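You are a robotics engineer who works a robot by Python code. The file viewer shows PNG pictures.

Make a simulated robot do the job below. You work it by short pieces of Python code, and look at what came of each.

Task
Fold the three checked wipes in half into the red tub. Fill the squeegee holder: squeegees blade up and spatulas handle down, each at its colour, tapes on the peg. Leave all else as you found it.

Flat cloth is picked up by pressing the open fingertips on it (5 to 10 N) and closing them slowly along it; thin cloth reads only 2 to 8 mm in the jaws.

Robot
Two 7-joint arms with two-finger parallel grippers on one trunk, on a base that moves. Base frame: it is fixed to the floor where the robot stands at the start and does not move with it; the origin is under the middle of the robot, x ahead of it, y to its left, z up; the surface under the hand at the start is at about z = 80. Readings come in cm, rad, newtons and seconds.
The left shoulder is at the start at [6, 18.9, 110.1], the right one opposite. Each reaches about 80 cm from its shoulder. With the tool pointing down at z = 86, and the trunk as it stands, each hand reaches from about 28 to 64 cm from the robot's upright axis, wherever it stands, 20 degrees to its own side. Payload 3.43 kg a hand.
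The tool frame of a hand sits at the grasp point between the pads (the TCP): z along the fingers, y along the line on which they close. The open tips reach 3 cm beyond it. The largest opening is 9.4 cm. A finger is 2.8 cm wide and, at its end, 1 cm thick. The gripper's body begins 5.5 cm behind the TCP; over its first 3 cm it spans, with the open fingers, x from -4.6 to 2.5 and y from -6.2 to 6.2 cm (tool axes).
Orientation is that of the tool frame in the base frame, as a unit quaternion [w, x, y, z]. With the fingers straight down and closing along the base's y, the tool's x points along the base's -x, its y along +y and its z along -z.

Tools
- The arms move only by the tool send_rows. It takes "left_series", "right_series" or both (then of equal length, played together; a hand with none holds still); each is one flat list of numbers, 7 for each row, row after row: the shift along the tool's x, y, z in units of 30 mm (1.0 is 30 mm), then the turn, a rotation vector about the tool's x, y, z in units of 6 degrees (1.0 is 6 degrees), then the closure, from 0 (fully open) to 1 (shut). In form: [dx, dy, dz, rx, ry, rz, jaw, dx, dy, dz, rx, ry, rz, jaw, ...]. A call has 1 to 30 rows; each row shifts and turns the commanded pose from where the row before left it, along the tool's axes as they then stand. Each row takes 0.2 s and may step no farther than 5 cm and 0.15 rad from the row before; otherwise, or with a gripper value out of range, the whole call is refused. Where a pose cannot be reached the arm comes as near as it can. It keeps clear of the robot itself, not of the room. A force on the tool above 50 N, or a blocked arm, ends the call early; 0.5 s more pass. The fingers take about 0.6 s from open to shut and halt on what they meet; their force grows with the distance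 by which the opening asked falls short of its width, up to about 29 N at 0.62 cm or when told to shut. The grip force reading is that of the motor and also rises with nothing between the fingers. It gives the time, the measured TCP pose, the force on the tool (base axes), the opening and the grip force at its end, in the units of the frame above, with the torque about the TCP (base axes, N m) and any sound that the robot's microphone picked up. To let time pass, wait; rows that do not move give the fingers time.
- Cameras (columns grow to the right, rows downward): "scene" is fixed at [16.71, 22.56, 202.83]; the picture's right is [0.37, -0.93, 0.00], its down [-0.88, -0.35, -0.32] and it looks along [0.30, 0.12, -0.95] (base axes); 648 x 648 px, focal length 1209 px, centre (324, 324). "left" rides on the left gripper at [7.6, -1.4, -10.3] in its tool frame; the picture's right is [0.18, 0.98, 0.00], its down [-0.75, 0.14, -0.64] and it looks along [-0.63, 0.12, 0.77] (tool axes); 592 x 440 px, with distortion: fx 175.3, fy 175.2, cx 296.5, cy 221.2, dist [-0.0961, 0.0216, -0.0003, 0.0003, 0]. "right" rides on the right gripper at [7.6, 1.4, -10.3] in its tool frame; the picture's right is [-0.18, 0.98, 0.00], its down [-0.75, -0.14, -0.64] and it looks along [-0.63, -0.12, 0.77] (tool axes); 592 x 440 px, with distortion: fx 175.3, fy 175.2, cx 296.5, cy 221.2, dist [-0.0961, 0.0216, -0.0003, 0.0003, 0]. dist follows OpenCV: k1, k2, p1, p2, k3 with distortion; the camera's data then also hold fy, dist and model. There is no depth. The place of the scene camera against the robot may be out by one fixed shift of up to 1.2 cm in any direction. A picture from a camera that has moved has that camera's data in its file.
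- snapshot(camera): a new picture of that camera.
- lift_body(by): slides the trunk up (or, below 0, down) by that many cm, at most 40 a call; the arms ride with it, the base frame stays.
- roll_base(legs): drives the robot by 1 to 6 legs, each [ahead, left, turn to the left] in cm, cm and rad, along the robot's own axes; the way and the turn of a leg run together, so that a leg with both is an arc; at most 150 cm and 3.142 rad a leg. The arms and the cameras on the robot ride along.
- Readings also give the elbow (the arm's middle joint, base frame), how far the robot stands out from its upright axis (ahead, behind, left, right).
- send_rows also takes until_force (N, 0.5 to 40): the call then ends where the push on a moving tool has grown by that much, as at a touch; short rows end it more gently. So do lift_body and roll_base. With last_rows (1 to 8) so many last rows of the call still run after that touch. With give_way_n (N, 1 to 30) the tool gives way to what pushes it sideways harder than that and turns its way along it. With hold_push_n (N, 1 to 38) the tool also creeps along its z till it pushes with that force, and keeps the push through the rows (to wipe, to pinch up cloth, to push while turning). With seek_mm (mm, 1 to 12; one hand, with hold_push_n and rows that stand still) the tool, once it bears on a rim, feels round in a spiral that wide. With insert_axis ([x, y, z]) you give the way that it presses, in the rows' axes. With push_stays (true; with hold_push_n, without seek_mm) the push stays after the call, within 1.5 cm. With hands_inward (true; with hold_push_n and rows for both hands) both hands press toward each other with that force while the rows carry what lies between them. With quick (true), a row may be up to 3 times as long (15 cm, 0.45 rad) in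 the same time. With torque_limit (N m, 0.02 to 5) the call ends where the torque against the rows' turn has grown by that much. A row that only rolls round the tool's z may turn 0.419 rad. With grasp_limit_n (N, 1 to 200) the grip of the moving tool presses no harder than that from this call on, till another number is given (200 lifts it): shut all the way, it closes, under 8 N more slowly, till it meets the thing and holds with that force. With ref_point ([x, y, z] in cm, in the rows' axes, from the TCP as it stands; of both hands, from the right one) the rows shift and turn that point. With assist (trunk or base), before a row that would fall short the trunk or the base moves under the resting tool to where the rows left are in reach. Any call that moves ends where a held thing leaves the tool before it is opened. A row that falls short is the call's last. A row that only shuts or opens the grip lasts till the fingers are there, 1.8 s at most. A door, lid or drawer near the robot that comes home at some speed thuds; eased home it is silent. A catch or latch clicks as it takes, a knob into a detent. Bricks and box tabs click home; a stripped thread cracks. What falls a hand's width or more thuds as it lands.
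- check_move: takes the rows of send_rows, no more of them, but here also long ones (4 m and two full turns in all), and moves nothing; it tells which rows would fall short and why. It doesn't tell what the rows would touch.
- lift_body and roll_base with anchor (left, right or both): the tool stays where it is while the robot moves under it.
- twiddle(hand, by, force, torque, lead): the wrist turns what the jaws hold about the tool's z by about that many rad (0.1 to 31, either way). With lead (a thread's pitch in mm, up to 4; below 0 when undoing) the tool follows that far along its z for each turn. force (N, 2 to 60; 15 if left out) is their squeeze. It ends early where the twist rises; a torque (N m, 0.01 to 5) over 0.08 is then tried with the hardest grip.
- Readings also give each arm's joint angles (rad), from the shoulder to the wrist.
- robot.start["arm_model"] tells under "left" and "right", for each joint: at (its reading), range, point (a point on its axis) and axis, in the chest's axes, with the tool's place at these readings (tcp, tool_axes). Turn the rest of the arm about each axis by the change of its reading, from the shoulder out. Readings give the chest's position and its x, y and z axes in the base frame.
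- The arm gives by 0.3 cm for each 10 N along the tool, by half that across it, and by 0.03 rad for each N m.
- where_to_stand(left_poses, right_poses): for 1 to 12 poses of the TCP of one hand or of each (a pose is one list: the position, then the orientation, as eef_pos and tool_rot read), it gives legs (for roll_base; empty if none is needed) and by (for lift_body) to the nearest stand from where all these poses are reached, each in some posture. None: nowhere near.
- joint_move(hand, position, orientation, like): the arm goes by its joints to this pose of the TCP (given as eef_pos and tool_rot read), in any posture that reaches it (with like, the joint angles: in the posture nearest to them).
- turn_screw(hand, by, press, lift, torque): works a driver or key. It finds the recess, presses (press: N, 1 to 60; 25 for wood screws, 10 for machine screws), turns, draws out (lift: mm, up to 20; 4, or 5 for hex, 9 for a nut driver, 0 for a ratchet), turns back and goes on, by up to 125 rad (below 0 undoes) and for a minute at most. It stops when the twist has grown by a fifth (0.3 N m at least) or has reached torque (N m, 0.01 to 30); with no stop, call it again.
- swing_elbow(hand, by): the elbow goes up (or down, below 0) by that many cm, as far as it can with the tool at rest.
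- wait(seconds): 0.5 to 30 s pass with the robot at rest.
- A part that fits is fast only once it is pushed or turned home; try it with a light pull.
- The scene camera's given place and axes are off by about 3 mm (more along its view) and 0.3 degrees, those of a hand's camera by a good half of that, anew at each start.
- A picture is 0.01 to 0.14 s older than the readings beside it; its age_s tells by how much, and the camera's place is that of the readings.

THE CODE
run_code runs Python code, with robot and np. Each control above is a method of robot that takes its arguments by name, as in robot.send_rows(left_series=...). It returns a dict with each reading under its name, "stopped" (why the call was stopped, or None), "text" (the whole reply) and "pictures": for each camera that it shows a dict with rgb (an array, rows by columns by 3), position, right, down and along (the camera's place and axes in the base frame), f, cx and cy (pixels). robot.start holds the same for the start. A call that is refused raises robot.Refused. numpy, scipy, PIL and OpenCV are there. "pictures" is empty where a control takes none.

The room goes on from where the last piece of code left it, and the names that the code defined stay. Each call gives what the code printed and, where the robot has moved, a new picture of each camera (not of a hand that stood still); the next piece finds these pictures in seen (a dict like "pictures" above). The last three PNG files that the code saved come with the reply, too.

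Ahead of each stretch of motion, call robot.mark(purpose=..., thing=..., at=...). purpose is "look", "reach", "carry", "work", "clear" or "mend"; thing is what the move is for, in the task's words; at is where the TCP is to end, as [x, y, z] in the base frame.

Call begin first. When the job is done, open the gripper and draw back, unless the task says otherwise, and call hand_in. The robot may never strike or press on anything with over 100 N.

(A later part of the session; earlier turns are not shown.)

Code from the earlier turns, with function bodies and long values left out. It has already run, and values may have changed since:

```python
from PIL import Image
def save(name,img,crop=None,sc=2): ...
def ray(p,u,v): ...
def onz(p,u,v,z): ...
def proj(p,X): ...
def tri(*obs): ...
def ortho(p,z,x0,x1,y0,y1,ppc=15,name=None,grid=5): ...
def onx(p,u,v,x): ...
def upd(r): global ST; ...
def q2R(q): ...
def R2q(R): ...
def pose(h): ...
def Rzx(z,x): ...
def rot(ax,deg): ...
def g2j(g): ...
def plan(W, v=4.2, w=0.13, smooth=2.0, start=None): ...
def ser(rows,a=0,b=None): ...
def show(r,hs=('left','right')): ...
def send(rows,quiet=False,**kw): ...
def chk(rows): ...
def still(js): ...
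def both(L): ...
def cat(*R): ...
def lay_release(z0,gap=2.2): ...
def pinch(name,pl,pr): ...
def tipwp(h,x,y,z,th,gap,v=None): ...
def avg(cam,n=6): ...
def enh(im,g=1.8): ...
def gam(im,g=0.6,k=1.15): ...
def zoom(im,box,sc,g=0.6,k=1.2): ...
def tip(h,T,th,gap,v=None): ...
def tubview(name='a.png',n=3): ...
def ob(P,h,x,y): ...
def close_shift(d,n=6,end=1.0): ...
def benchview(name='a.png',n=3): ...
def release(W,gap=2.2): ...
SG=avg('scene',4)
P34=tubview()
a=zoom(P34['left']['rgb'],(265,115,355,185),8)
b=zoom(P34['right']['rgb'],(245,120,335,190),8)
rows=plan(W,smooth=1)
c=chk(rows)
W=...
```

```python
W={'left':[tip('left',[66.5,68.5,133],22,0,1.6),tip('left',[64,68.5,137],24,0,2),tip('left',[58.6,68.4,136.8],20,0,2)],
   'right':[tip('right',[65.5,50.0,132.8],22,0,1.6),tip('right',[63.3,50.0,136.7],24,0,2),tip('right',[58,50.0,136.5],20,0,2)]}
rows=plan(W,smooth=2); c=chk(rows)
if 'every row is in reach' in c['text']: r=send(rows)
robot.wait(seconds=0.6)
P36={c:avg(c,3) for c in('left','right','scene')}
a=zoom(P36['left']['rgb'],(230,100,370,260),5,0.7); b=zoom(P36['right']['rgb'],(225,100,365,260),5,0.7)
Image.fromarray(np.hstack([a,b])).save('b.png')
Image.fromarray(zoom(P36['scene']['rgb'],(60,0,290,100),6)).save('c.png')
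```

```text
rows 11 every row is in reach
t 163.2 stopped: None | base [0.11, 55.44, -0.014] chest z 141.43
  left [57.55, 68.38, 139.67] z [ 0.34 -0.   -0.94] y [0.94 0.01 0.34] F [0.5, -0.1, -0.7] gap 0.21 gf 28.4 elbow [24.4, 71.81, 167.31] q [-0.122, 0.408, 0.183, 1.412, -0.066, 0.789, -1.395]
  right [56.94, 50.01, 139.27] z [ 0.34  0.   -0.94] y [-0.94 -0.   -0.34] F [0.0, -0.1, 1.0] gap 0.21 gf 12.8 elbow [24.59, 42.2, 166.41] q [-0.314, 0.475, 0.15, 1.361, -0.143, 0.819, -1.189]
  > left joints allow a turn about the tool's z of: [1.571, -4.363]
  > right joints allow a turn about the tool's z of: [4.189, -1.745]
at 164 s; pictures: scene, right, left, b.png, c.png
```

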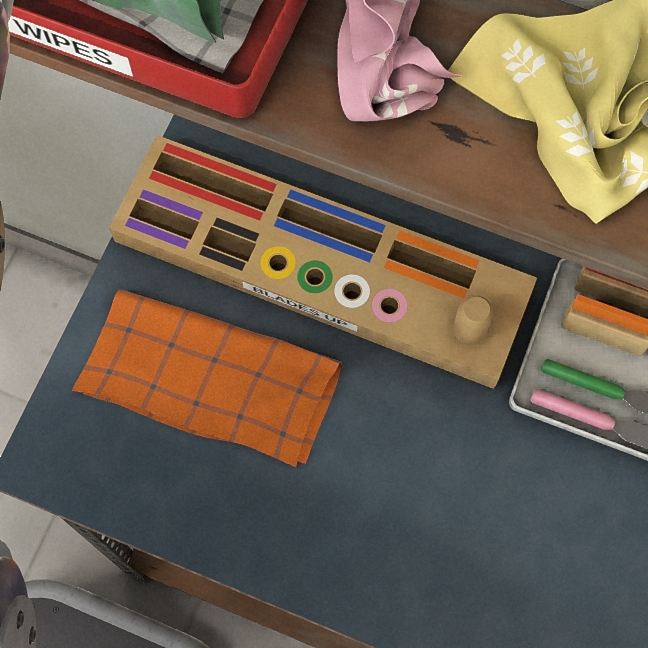

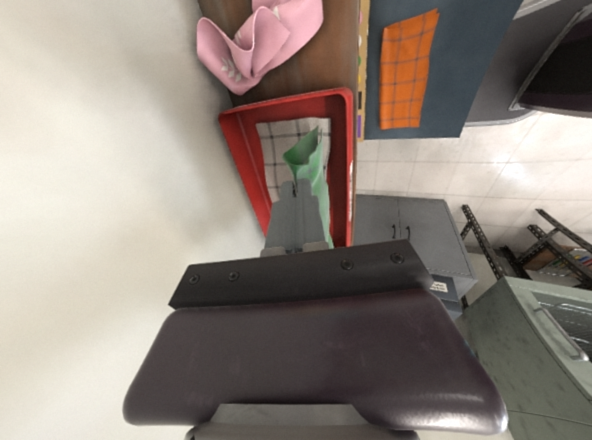

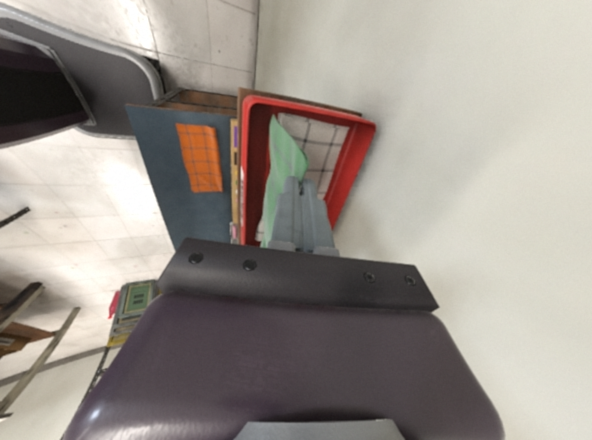

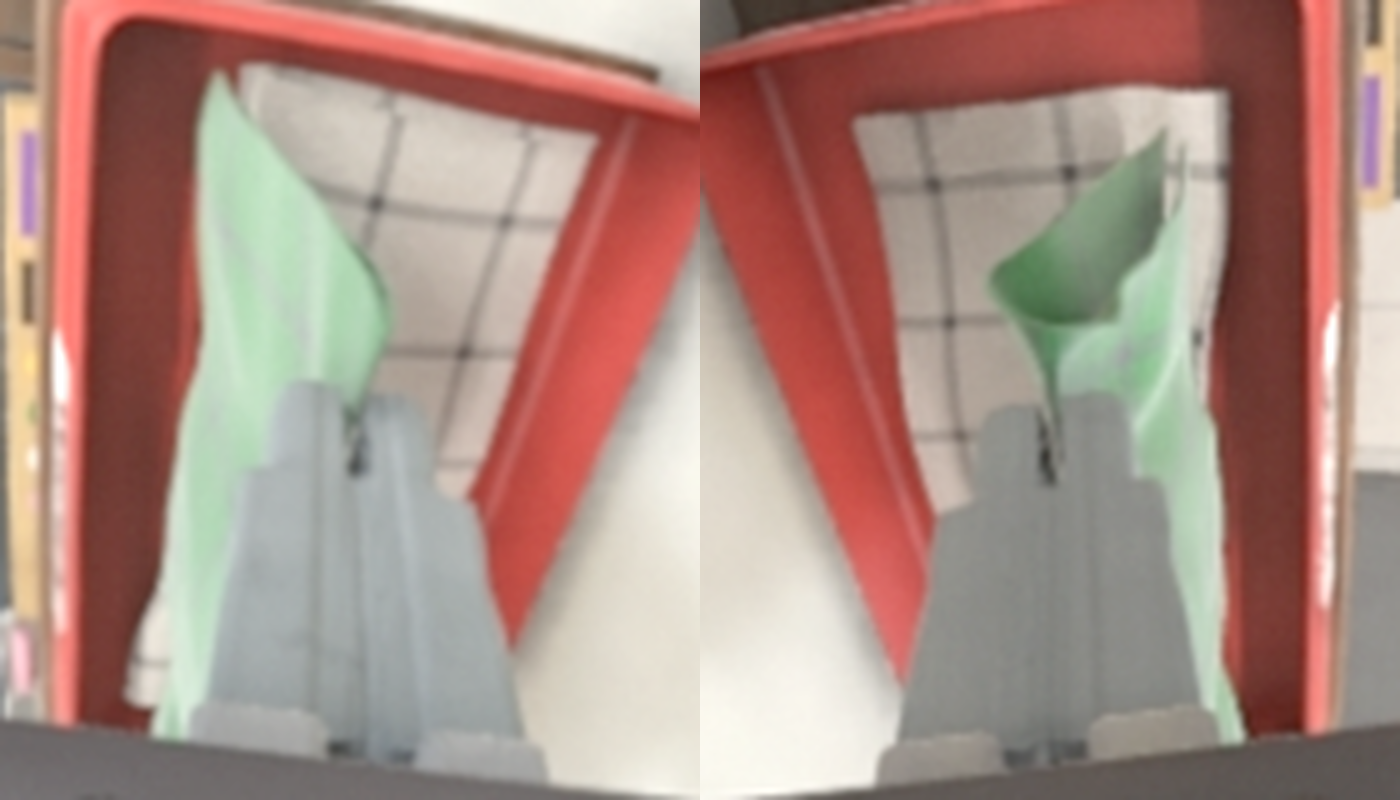

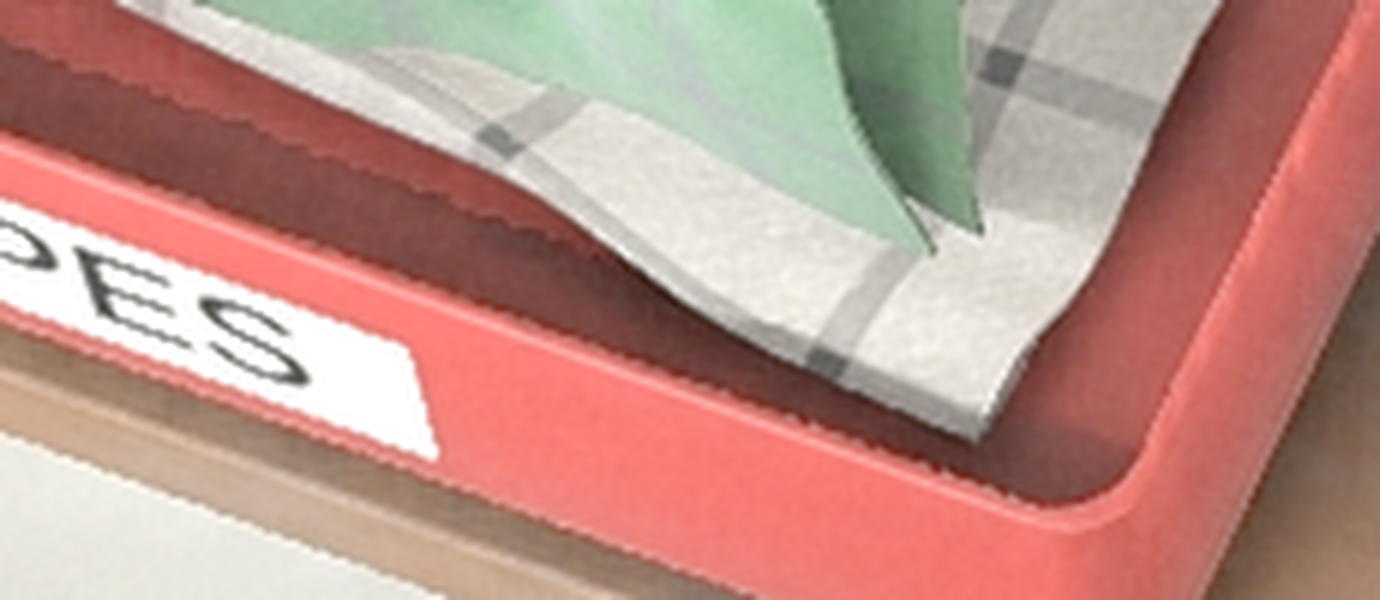

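```python
def tp(x,z,th,gap,v,yl=68.3,yr=50.0): return tip('left',[x+0.8,yl,z+0.3],th,gap,v),tip('right',[x,yr,z],th,gap,v)
def two(L):
    a=[tp(*l) for l in L]; return {'left':[w[0] for w in a],'right':[w[1] for w in a]}
rows=plan(two([(57.3,133.9,20,0,1.3),(59.3,132.2,21,0,1.2),(64.5,127.7,24,0,1.3)]),smooth=1.5); c=chk(rows)
if 'every row is in reach' in c['text']: r=send(rows)
P37=tubview()
```

```text
rows 11 every row is in reach
t 166.7 stopped: None | base [0.11, 55.44, -0.014] chest z 141.43
  left [64.07, 68.32, 130.78] z [ 0.4   0.   -0.92] y [ 0.92 -0.    0.4 ] F [0.5, -0.5, -0.6] gap 0.21 gf 28.9 elbow [30.8, 71.2, 160.99] q [-0.11, 0.679, 0.218, 1.229, -0.093, 0.607, -1.388]
  right [63.22, 50.05, 130.44] z [ 0.4  -0.   -0.92] y [-0.92 -0.   -0.4 ] F [0.0, 0.6, 1.4] gap 0.21 gf 12.6 elbow [30.5, 43.3, 160.21] q [-0.286, 0.735, 0.182, 1.187, -0.185, 0.644, -1.171]
  > left joints allow a turn about the tool's z of: [1.571, -4.363]
  > right joints allow a turn about the tool's z of: [4.189, -1.745]
at 167 s; pictures: scene, right, left, a.png
```

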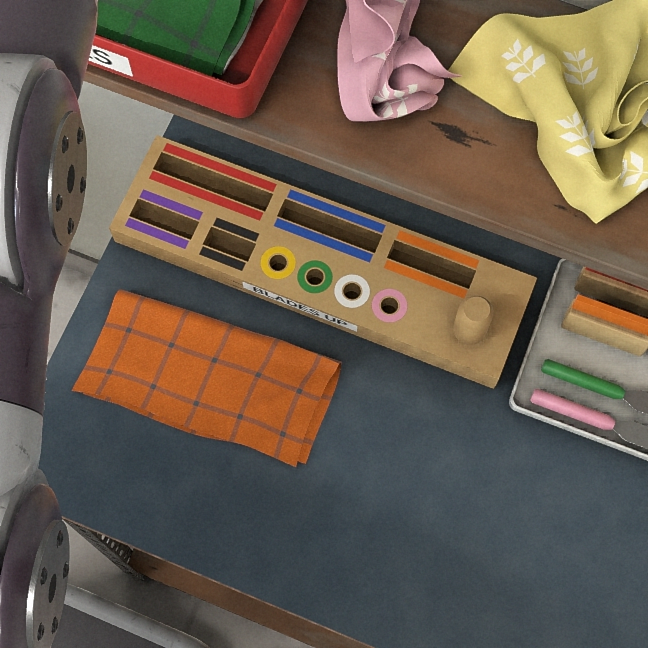

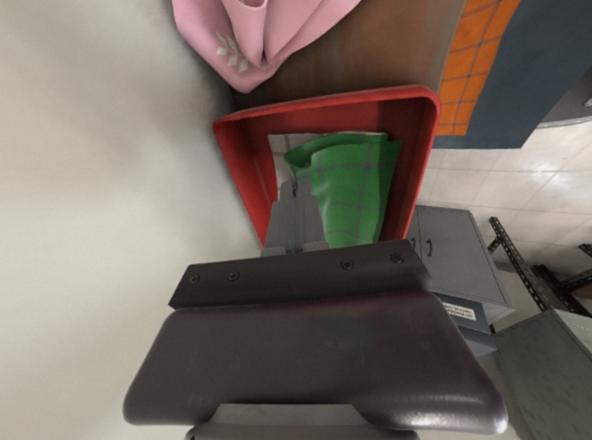

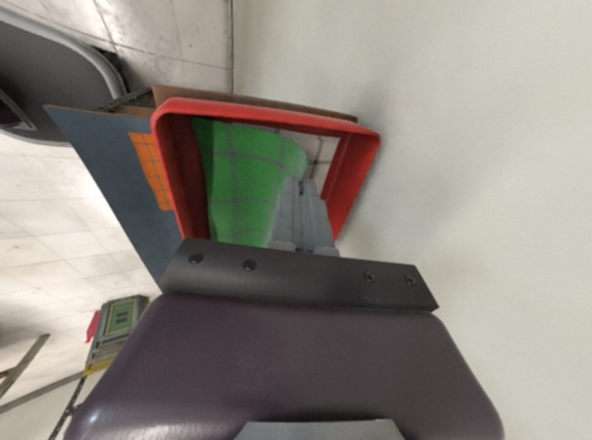

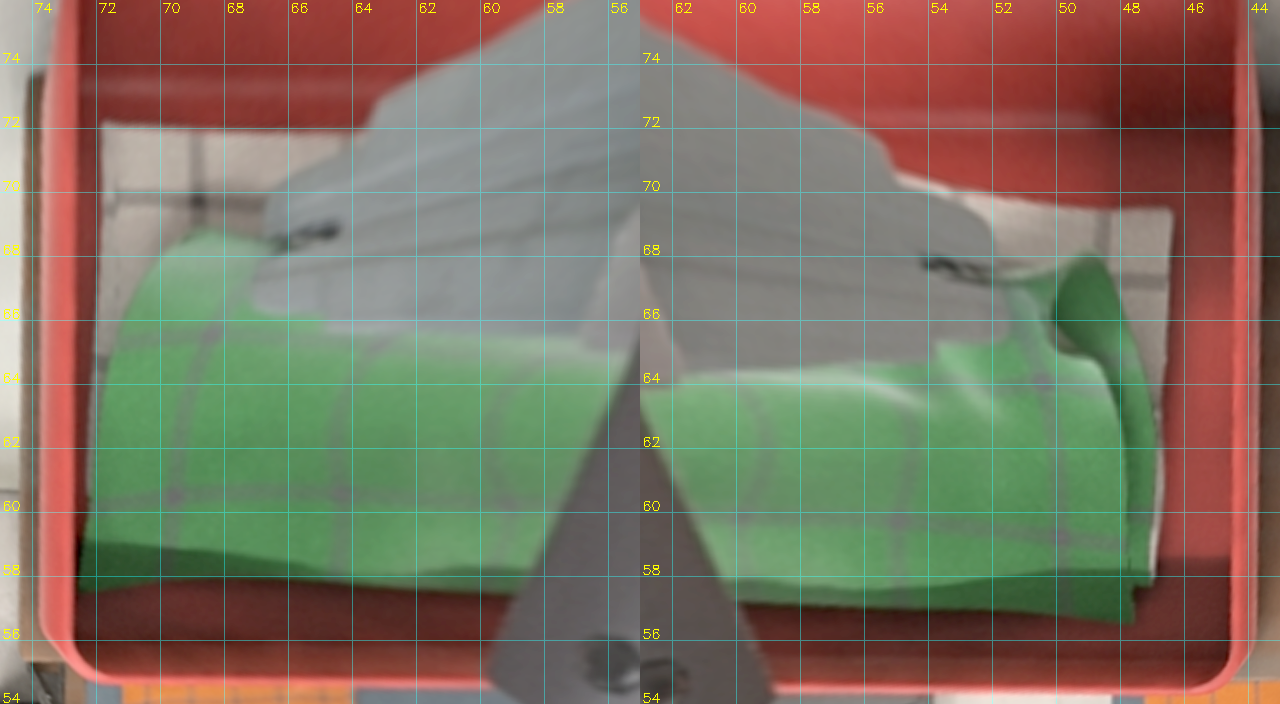

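```python
rows=plan(two([(68.7,123.5,26,0,1.3,68.1,49.8)]),smooth=1.5); c=chk(rows)
if 'every row is in reach' in c['text']:
    r=send(rows,quiet=True)
    r=send(release(two([(69.0,126,26,2.0,1.8,68.1,49.8),(61,132,18,2.6,3,68.1,49.8)]),2.0))
P38=tubview()
```

```text
rows 7 every row is in reach
t 171.7 stopped: None | base [0.12, 55.44, -0.014] chest z 141.44
  left [60.89, 68.12, 135.11] z [ 0.31  0.   -0.95] y [ 0.95 -0.    0.31] F [0.8, -0.4, -0.7] gap 2.61 gf 0.0 elbow [28.61, 71.31, 163.79] q [-0.117, 0.583, 0.183, 1.269, -0.059, 0.791, -1.408]
  right [60.05, 49.84, 134.81] z [ 0.32  0.   -0.95] y [-0.95  0.   -0.32] F [-0.1, 0.2, 0.9] gap 2.7 gf 0.0 elbow [28.29, 42.69, 163.0] q [-0.288, 0.635, 0.15, 1.234, -0.119, 0.813, -1.223]
  > left joints allow a turn about the tool's z of: [1.571, -4.363]
  > right joints allow a turn about the tool's z of: [4.189, -1.745]
at 172 s; pictures: scene, right, left, a.png
```

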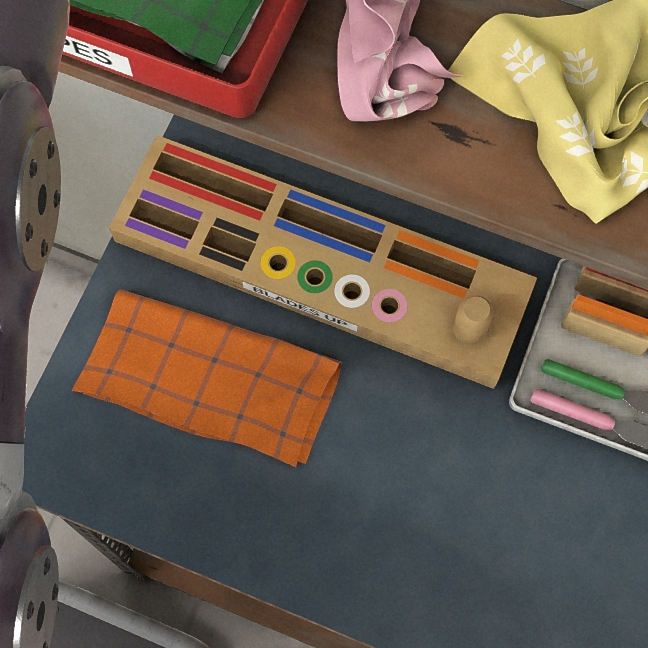

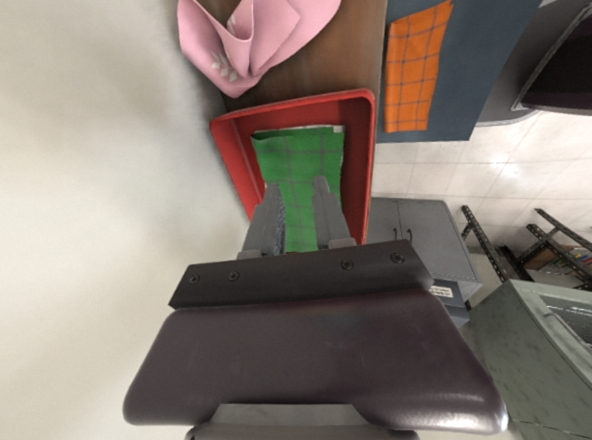

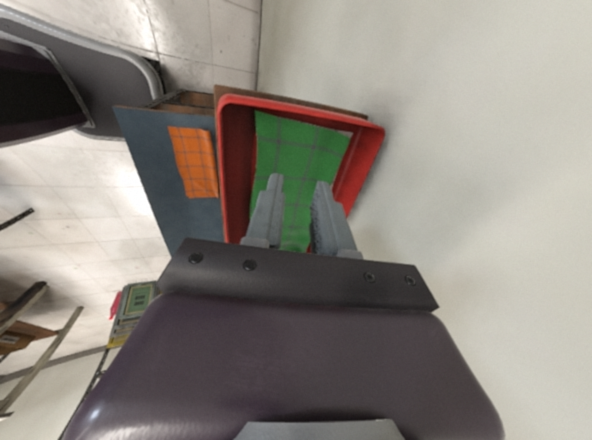

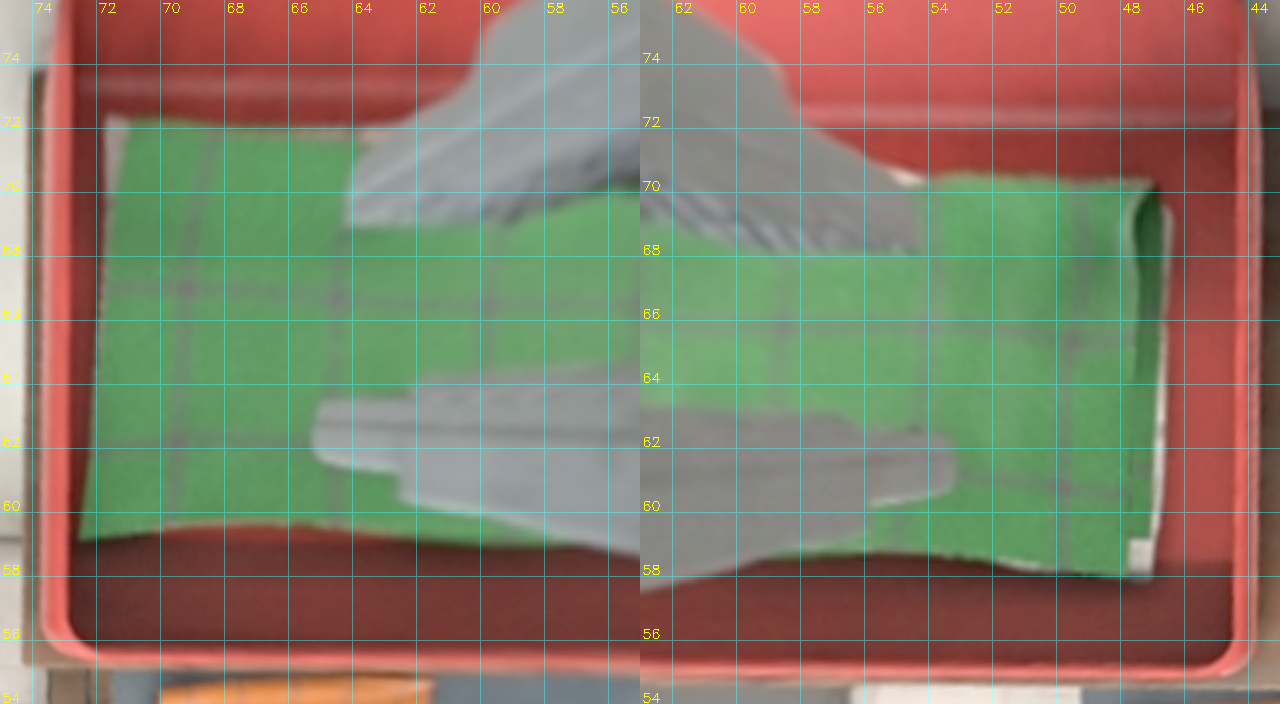

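```python
robot.mark(purpose='mend',thing='orange checked wipe',at=[50.3,56.1,83.7])
W={'left':[tip('left',[46,66,131],10,3.0,4),tip('left',[44,60,112],6,3.0,4.6),tip('left',[46.5,56.1,94.3],5,3.0,4.4)],
   'right':[tip('right',[45.3,47.5,130.7],10,3.0,4),tip('right',[43.5,41.4,111.7],6,3.0,4.6),tip('right',[46.2,37.5,94],5,3.0,4.4)]}
rows=plan(W,smooth=2); c=chk(rows)
if 'every row is in reach' in c['text']:
    r=send(rows,quiet=True)
    r=upd(robot.lift_body(by=-6.5))
    W={'left':[tip('left',[51.5,56.1,83.6],4,3.0,2)],'right':[tip('right',[51.4,37.5,83.3],4,3.0,2)]}
    rows=plan(W,smooth=2); c=chk(rows)
    if 'every row is in reach' in c['text']: r=send(rows)
P39=benchview()
```

```text
rows 15 every row is in reach
rows 6 every row is in reach
t 178.8 stopped: None | base [0.11, 55.44, -0.014] chest z 135.31
  left [51.33, 56.06, 86.6] z [ 0.07  0.   -1.  ] y [ 1.   -0.    0.07] F [0.5, -0.2, -0.4] gap 2.91 gf 0.0 elbow [34.62, 62.41, 129.08] q [-0.386, 1.518, 0.29, 0.817, -0.066, 0.454, -1.114]
  right [51.23, 37.51, 86.3] z [ 0.07  0.   -1.  ] y [-1.    0.   -0.07] F [0.0, 0.5, 0.5] gap 3.01 gf 0.0 elbow [37.01, 37.2, 131.09] q [-0.038, 1.463, 0.267, 1.058, -0.01, 0.283, -1.534]
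  > left joints allow a turn about the tool's z of: [1.745, -4.014]
  > right joints allow a turn about the tool's z of: [4.538, -1.396]
at 179 s; pictures: scene, right, left, a.png
```

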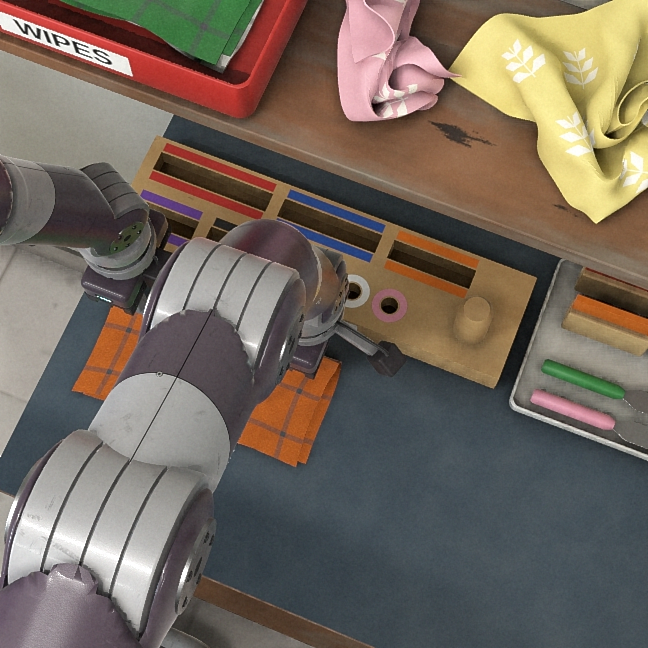

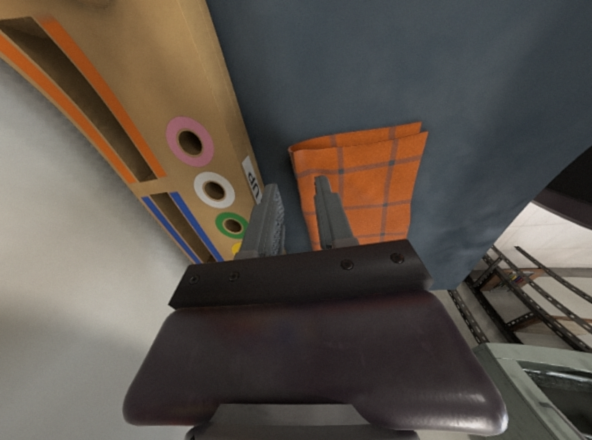

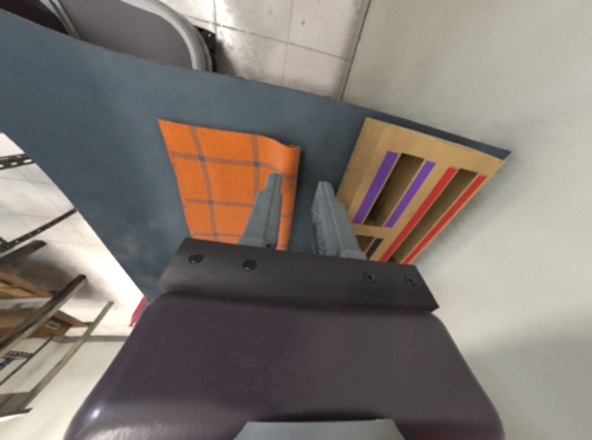

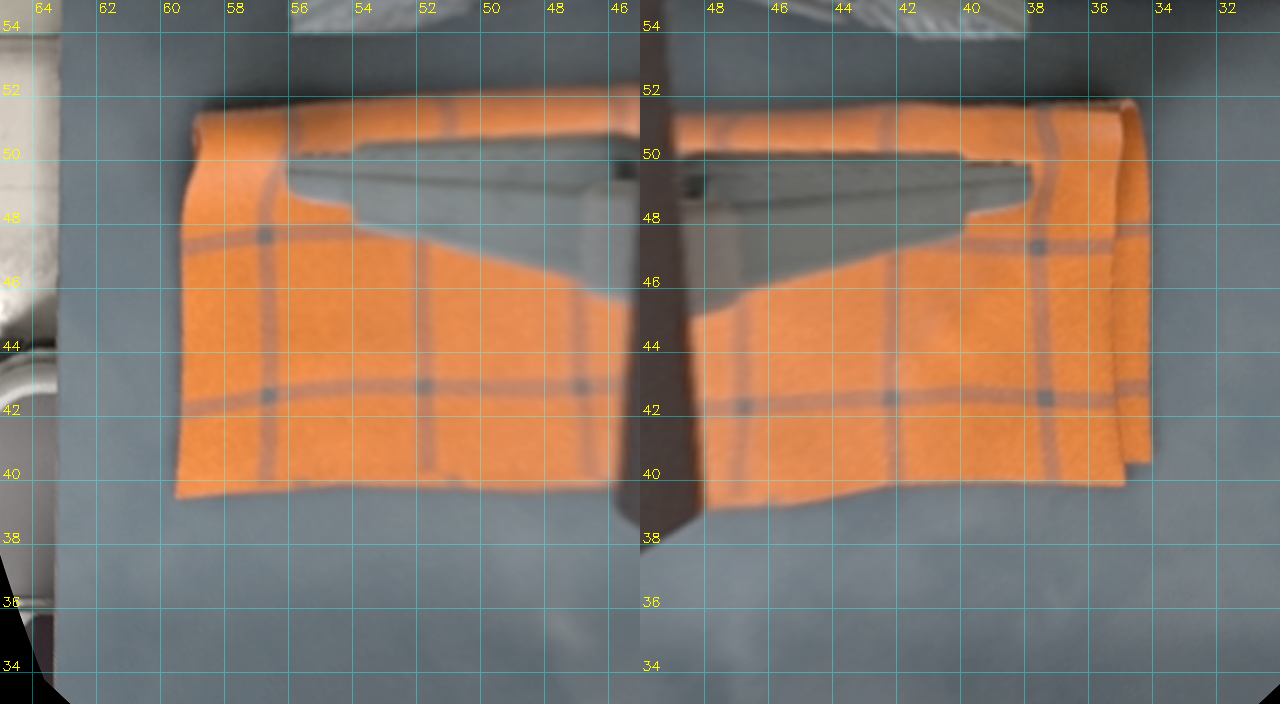

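```python
W={'left':[tip('left',[50.9,56.1,82.2],3,3.0,1.2),tip('left',[50.9,56.1,80.85],2,3.0,1.0)],'right':[tip('right',[50.85,37.5,81.9],3,3.0,1.2),tip('right',[50.85,37.5,80.55],2,3.0,1.0)]}
r=send(plan(W,smooth=1),until_force=6,quiet=True)
r=send(close_shift({'left':[-0.7,0,0],'right':[-0.7,0,0]},n=5))
if 0.12<min(r['left_finger_gap'],r['right_finger_gap']):
    robot.mark(purpose='carry',thing='orange checked wipe',at=[68,68,127])
    W={'left':[tip('left',[46,56.05,87.5],4,0,1.8),tip('left',[42.3,56.0,96],5,0,2.5)],'right':[tip('right',[45.8,37.55,87.2],4,0,1.8),tip('right',[42,37.6,95.7],5,0,2.5)]}
    r=send(plan(W,smooth=2))
    P40={c:avg(c,2) for c in('left','right')}
    a=zoom(P40['left']['rgb'],(230,100,370,260),5,0.8); b=zoom(P40['right']['rgb'],(225,100,365,260),5,0.8)
    Image.fromarray(np.hstack([a,b])).save('b.png')
```

```text
t 181.9 stopped: None | base [0.12, 55.44, -0.014] chest z 135.3
  left [50.11, 56.08, 83.82] z [ 0.04 -0.   -1.  ] y [1.   0.   0.04] F [0.8, -0.1, -0.8] gap 0.0 gf 23.1 elbow [34.01, 62.51, 126.3] q [-0.387, 1.627, 0.257, 0.742, -0.026, 0.48, -1.148]
  right [50.03, 37.49, 83.56] z [ 0.04  0.   -1.  ] y [-1.   -0.   -0.04] F [1.2, 0.6, 2.5] gap 0.24 gf 23.2 elbow [36.6, 37.21, 128.49] q [-0.037, 1.557, 0.251, 0.986, 0.003, 0.307, -1.55]
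  > left joints allow a turn about the tool's z of: [1.745, -4.014]
  > right joints allow a turn about the tool's z of: [4.538, -1.396]
at 182 s; pictures: scene, right, left
```

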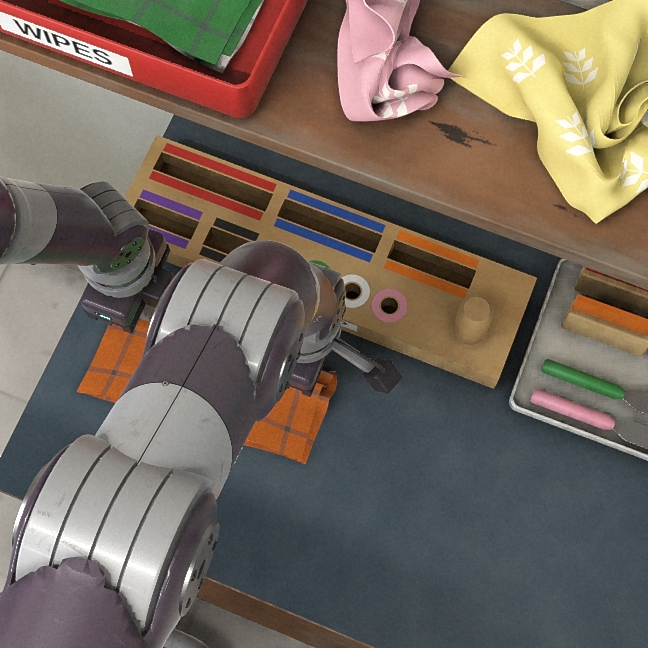

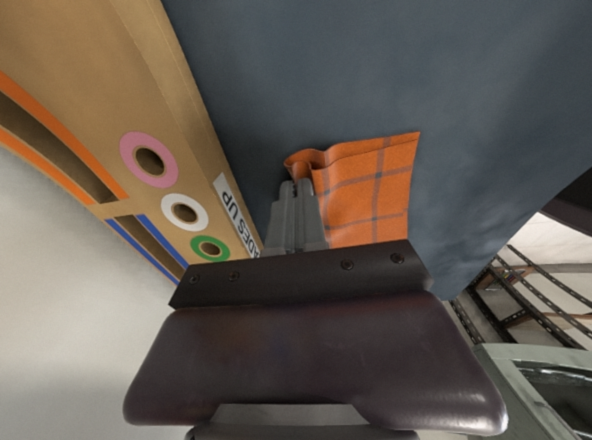

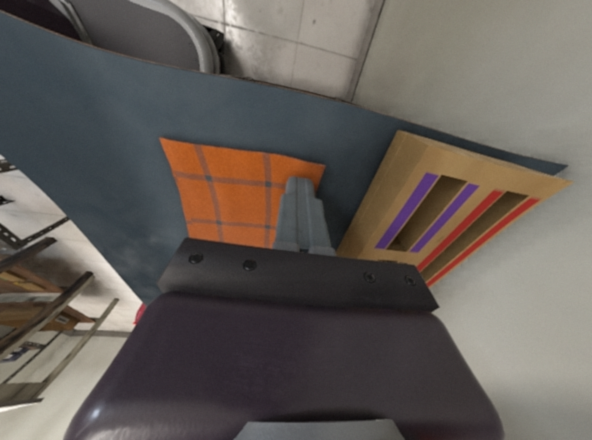

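```python
W={'left':[tip('left',[50.3,56.1,82.3],2,0,1.5),tip('left',[50.9,56.1,82.5],1,3.2,1.0)]}
r=send(plan(W,smooth=1),quiet=True)
P41=benchview()
```

```text
at 184 s; pictures: scene, left, a.png
```

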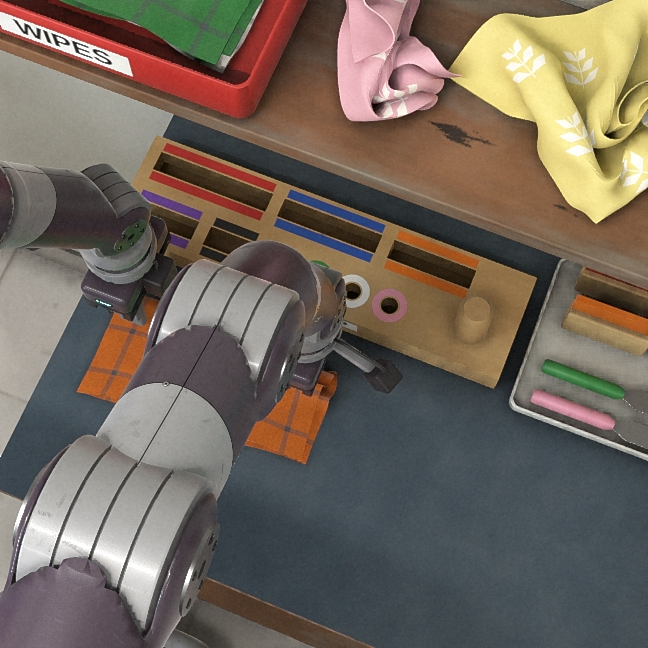

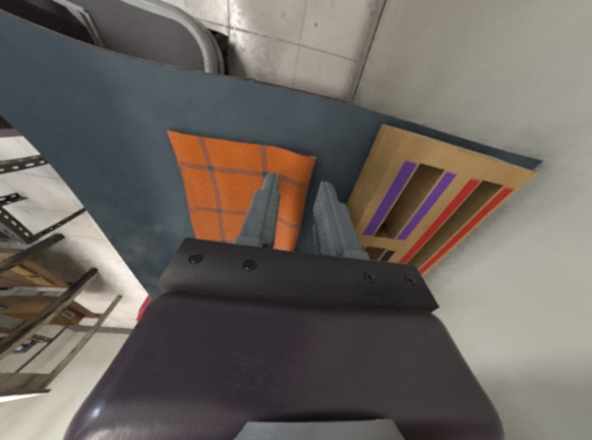

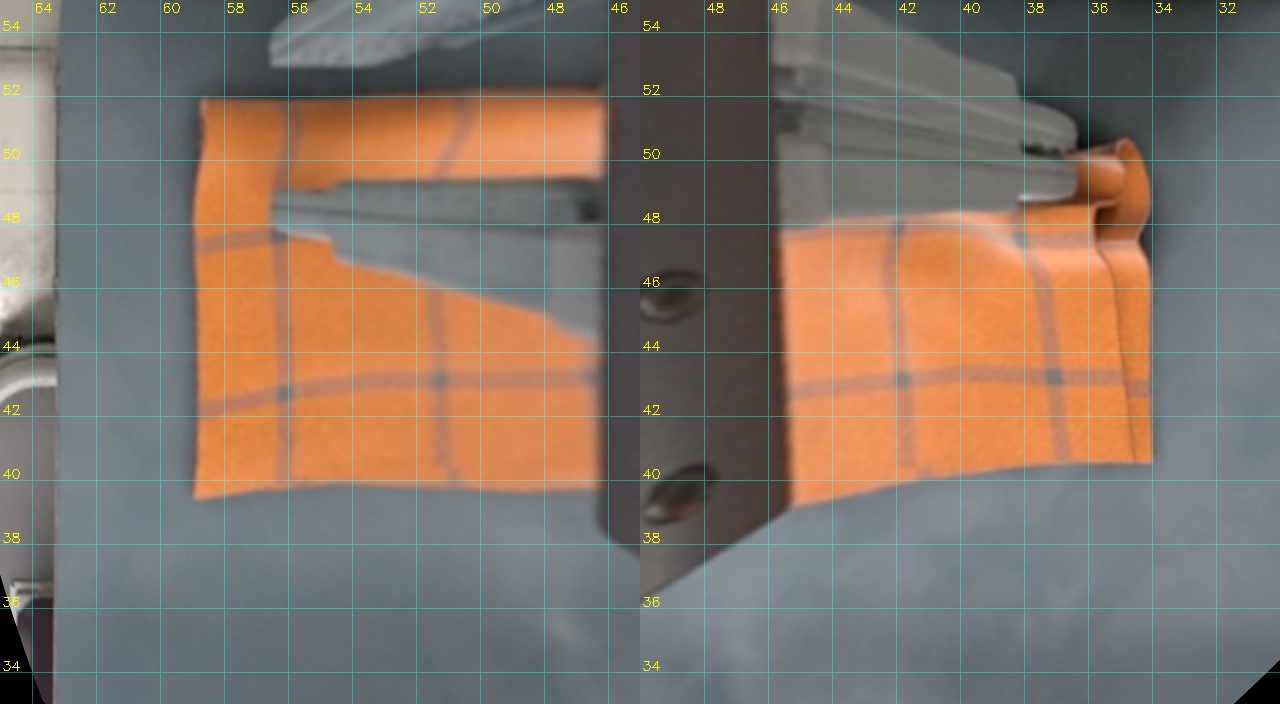

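```python
W={'left':[tip('left',[51.1,55.9,80.6],-2,3.2,1.0)]}
j=g2j(3.2)
r=send(cat(plan(W,smooth=1),{'left':still([j]*4)}),hold_push_n=5)
r=send(close_shift({'left':[-0.7,0,0]},n=7),hold_push_n=5)
P42=benchview()
```

```text
t 185.3 stopped: None | base [0.11, 55.44, -0.014] chest z 135.3
  left [51.22, 55.95, 83.37] z [-0.04  0.   -1.  ] y [ 1.    0.   -0.04] F [-0.5, 1.8, 4.7] gap 3.26 gf 0.3 elbow [33.59, 63.3, 123.01] q [-0.37, 1.81, 0.099, 0.559, 0.019, 0.705, -1.204]
  > left joints allow a turn about the tool's z of: [1.745, -4.189]
t 187.6 stopped: None | base [0.11, 55.44, -0.014] chest z 135.29
  left [50.85, 55.76, 83.89] z [-0.03 -0.01 -1.  ] y [ 1.   -0.   -0.03] F [0.9, -2.9, 10.5] gap 0.27 gf 29.0 elbow [33.88, 63.01, 124.3] q [-0.374, 1.744, 0.15, 0.62, 0.028, 0.656, -1.208]
  > left joints allow a turn about the tool's z of: [1.745, -4.189]
at 188 s; pictures: scene, left, a.png
```

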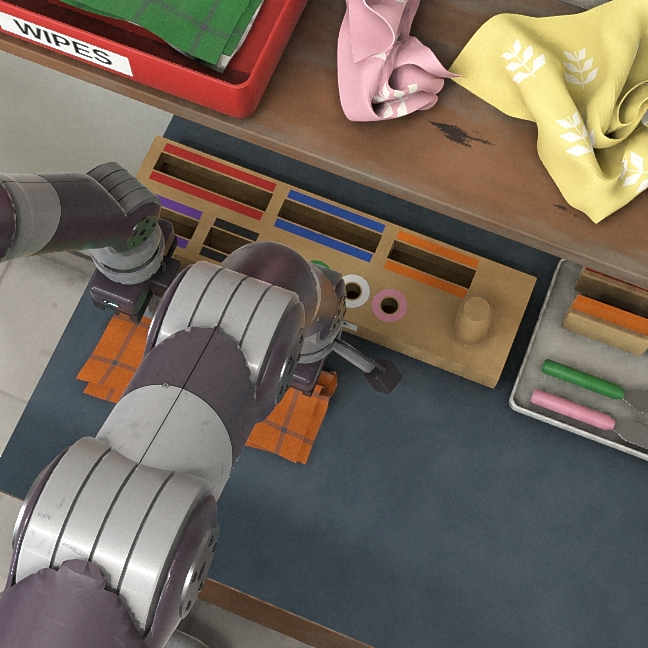

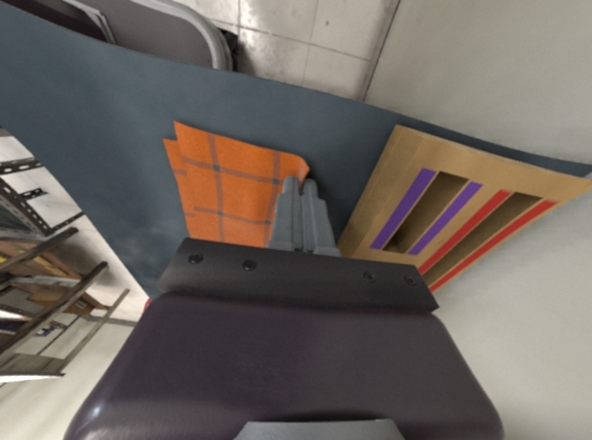

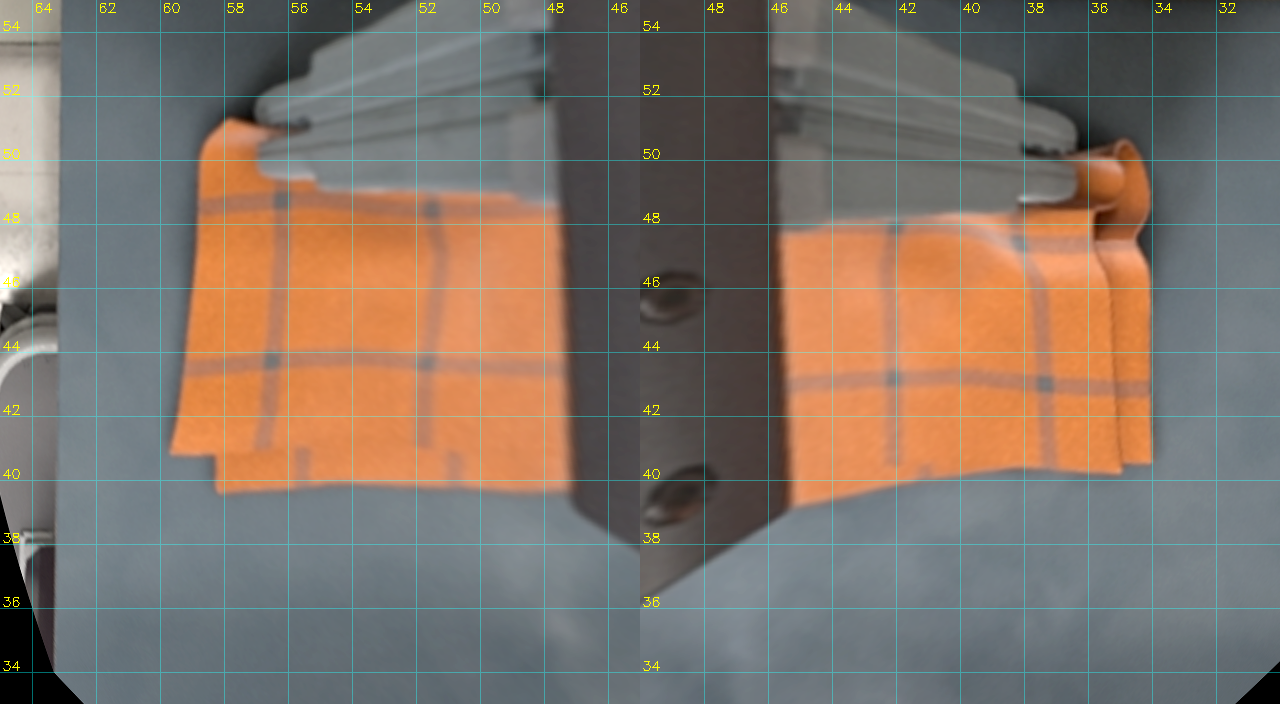

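```python
robot.mark(purpose='carry',thing='orange checked wipe',at=[68,68,127])
W={'left':[tip('left',[46.5,55.75,87.5],2,0,1.8),tip('left',[42.8,55.8,96],4,0,2.6),tip('left',[42.8,63,125],12,0,4.6),tip('left',[47.3,68.1,140.3],22,0,4),tip('left',[56.5,68.1,139.6],24,0,2.6),tip('left',[58.3,68.1,135.6],22,0,1.6)],
   'right':[tip('right',[45.8,37.5,87.2],3,0,1.8),tip('right',[42,37.6,95.7],4,0,2.6),tip('right',[42,44.8,124.7],12,0,4.6),tip('right',[46.5,49.9,140],22,0,4),tip('right',[55.7,49.9,139.3],24,0,2.6),tip('right',[57.5,49.9,135.3],22,0,1.6)]}
rows=plan(W,smooth=2); c=chk(rows)
if 'every row is in reach' in c['text']:
    r=send(rows)
    robot.wait(seconds=0.5)
    P43={c:avg(c,2) for c in('left','right')}
    a=zoom(P43['left']['rgb'],(230,100,370,260),5,0.8); b=zoom(P43['right']['rgb'],(225,100,365,260),5,0.8)
    Image.fromarray(np.hstack([a,b])).save('b.png')
```

```text
rows 27 every row is in reach
t 194.2 stopped: None | base [0.12, 55.44, -0.014] chest z 135.32
  left [56.99, 68.14, 138.01] z [ 0.38  0.01 -0.93] y [0.93 0.   0.38] F [0.6, -0.5, -0.8] gap 0.22 gf 29.1 elbow [22.49, 71.81, 162.38] q [-0.133, 0.346, 0.169, 1.379, -0.08, 0.869, -1.384]
  right [56.43, 50.16, 138.03] z [ 0.38 -0.01 -0.93] y [-0.93  0.   -0.38] F [-0.3, 0.0, 1.2] gap 0.22 gf 23.5 elbow [22.89, 41.88, 161.79] q [-0.328, 0.45, 0.063, 1.356, -0.157, 0.911, -1.176]
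  > left joints allow a turn about the tool's z of: [1.571, -4.363]
  > right joints allow a turn about the tool's z of: [4.189, -1.745]
at 195 s; pictures: scene, right, left, b.png
```

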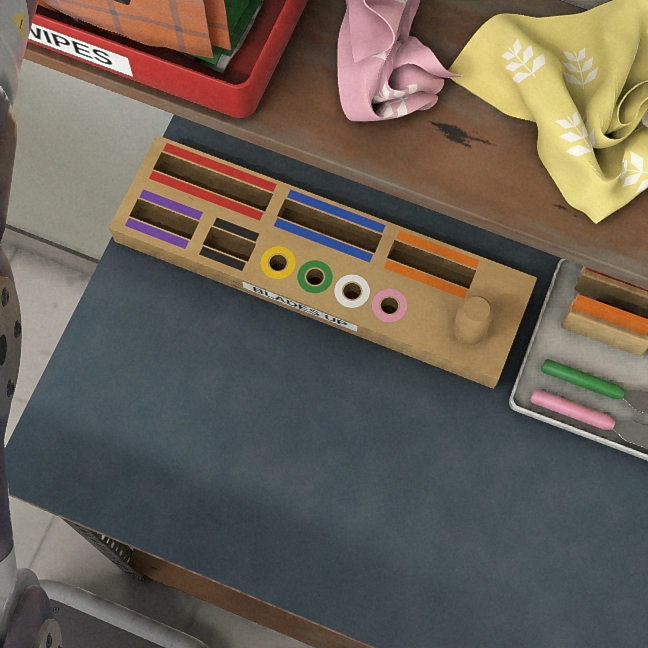

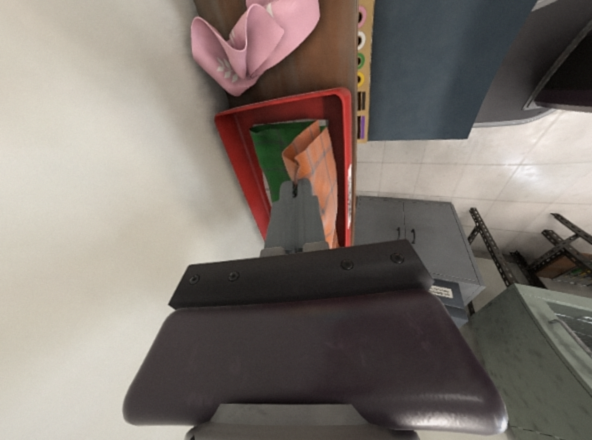

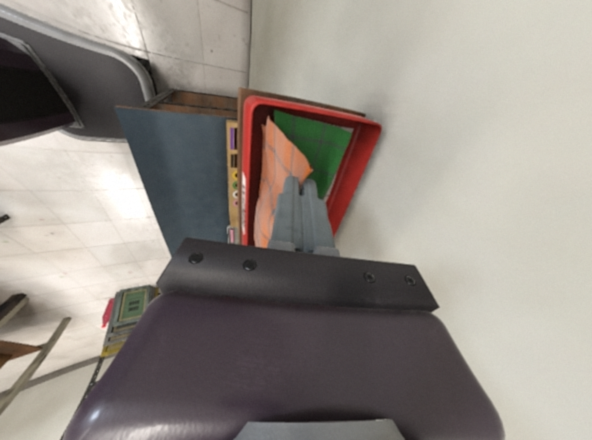

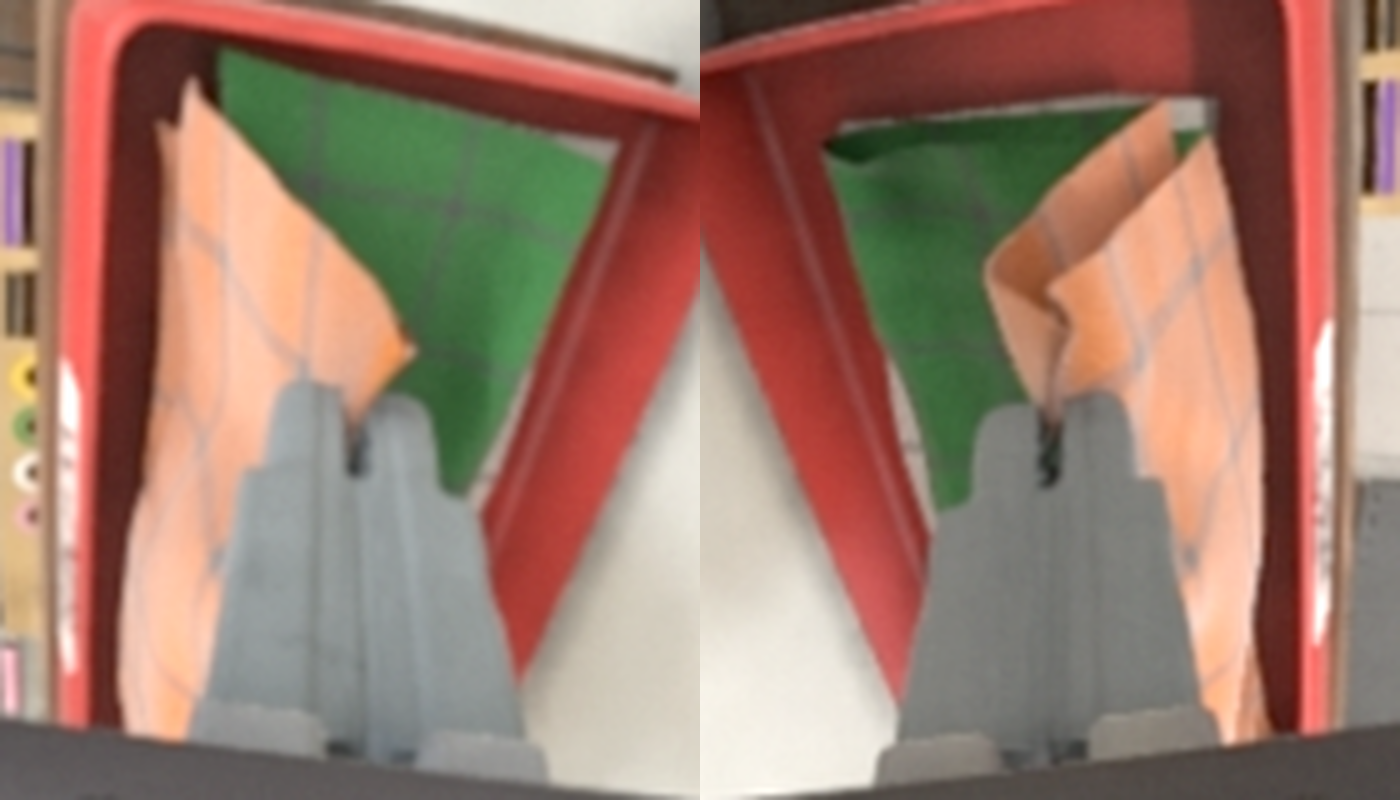

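```python
rows=plan(two([(58.3,134.0,22,0,1.2,68.0,49.8),(59.2,132.7,23,0,1.1,67.8,49.6),(64.3,128.2,26,0,1.3,67.8,49.6)]),smooth=1.5); c=chk(rows)
if 'every row is in reach' in c['text']: r=send(rows)
P44=tubview()
```

```text
rows 10 every row is in reach
t 197.3 stopped: None | base [0.11, 55.44, -0.014] chest z 135.31
  left [63.73, 67.79, 131.23] z [ 0.44 -0.   -0.9 ] y [0.9  0.   0.44] F [0.3, -0.4, -0.6] gap 0.22 gf 29.1 elbow [28.5, 71.31, 157.6] q [-0.12, 0.578, 0.194, 1.216, -0.082, 0.705, -1.388]
  right [62.91, 49.63, 130.89] z [ 0.43 -0.   -0.9 ] y [-0.9  -0.   -0.43] F [-0.3, 0.3, 1.0] gap 0.22 gf 23.2 elbow [28.41, 42.61, 157.12] q [-0.283, 0.66, 0.098, 1.222, -0.176, 0.733, -1.197]
  > left joints allow a turn about the tool's z of: [1.571, -4.363]
  > right joints allow a turn about the tool's z of: [4.189, -1.745]
at 197 s; pictures: scene, right, left, a.png
```

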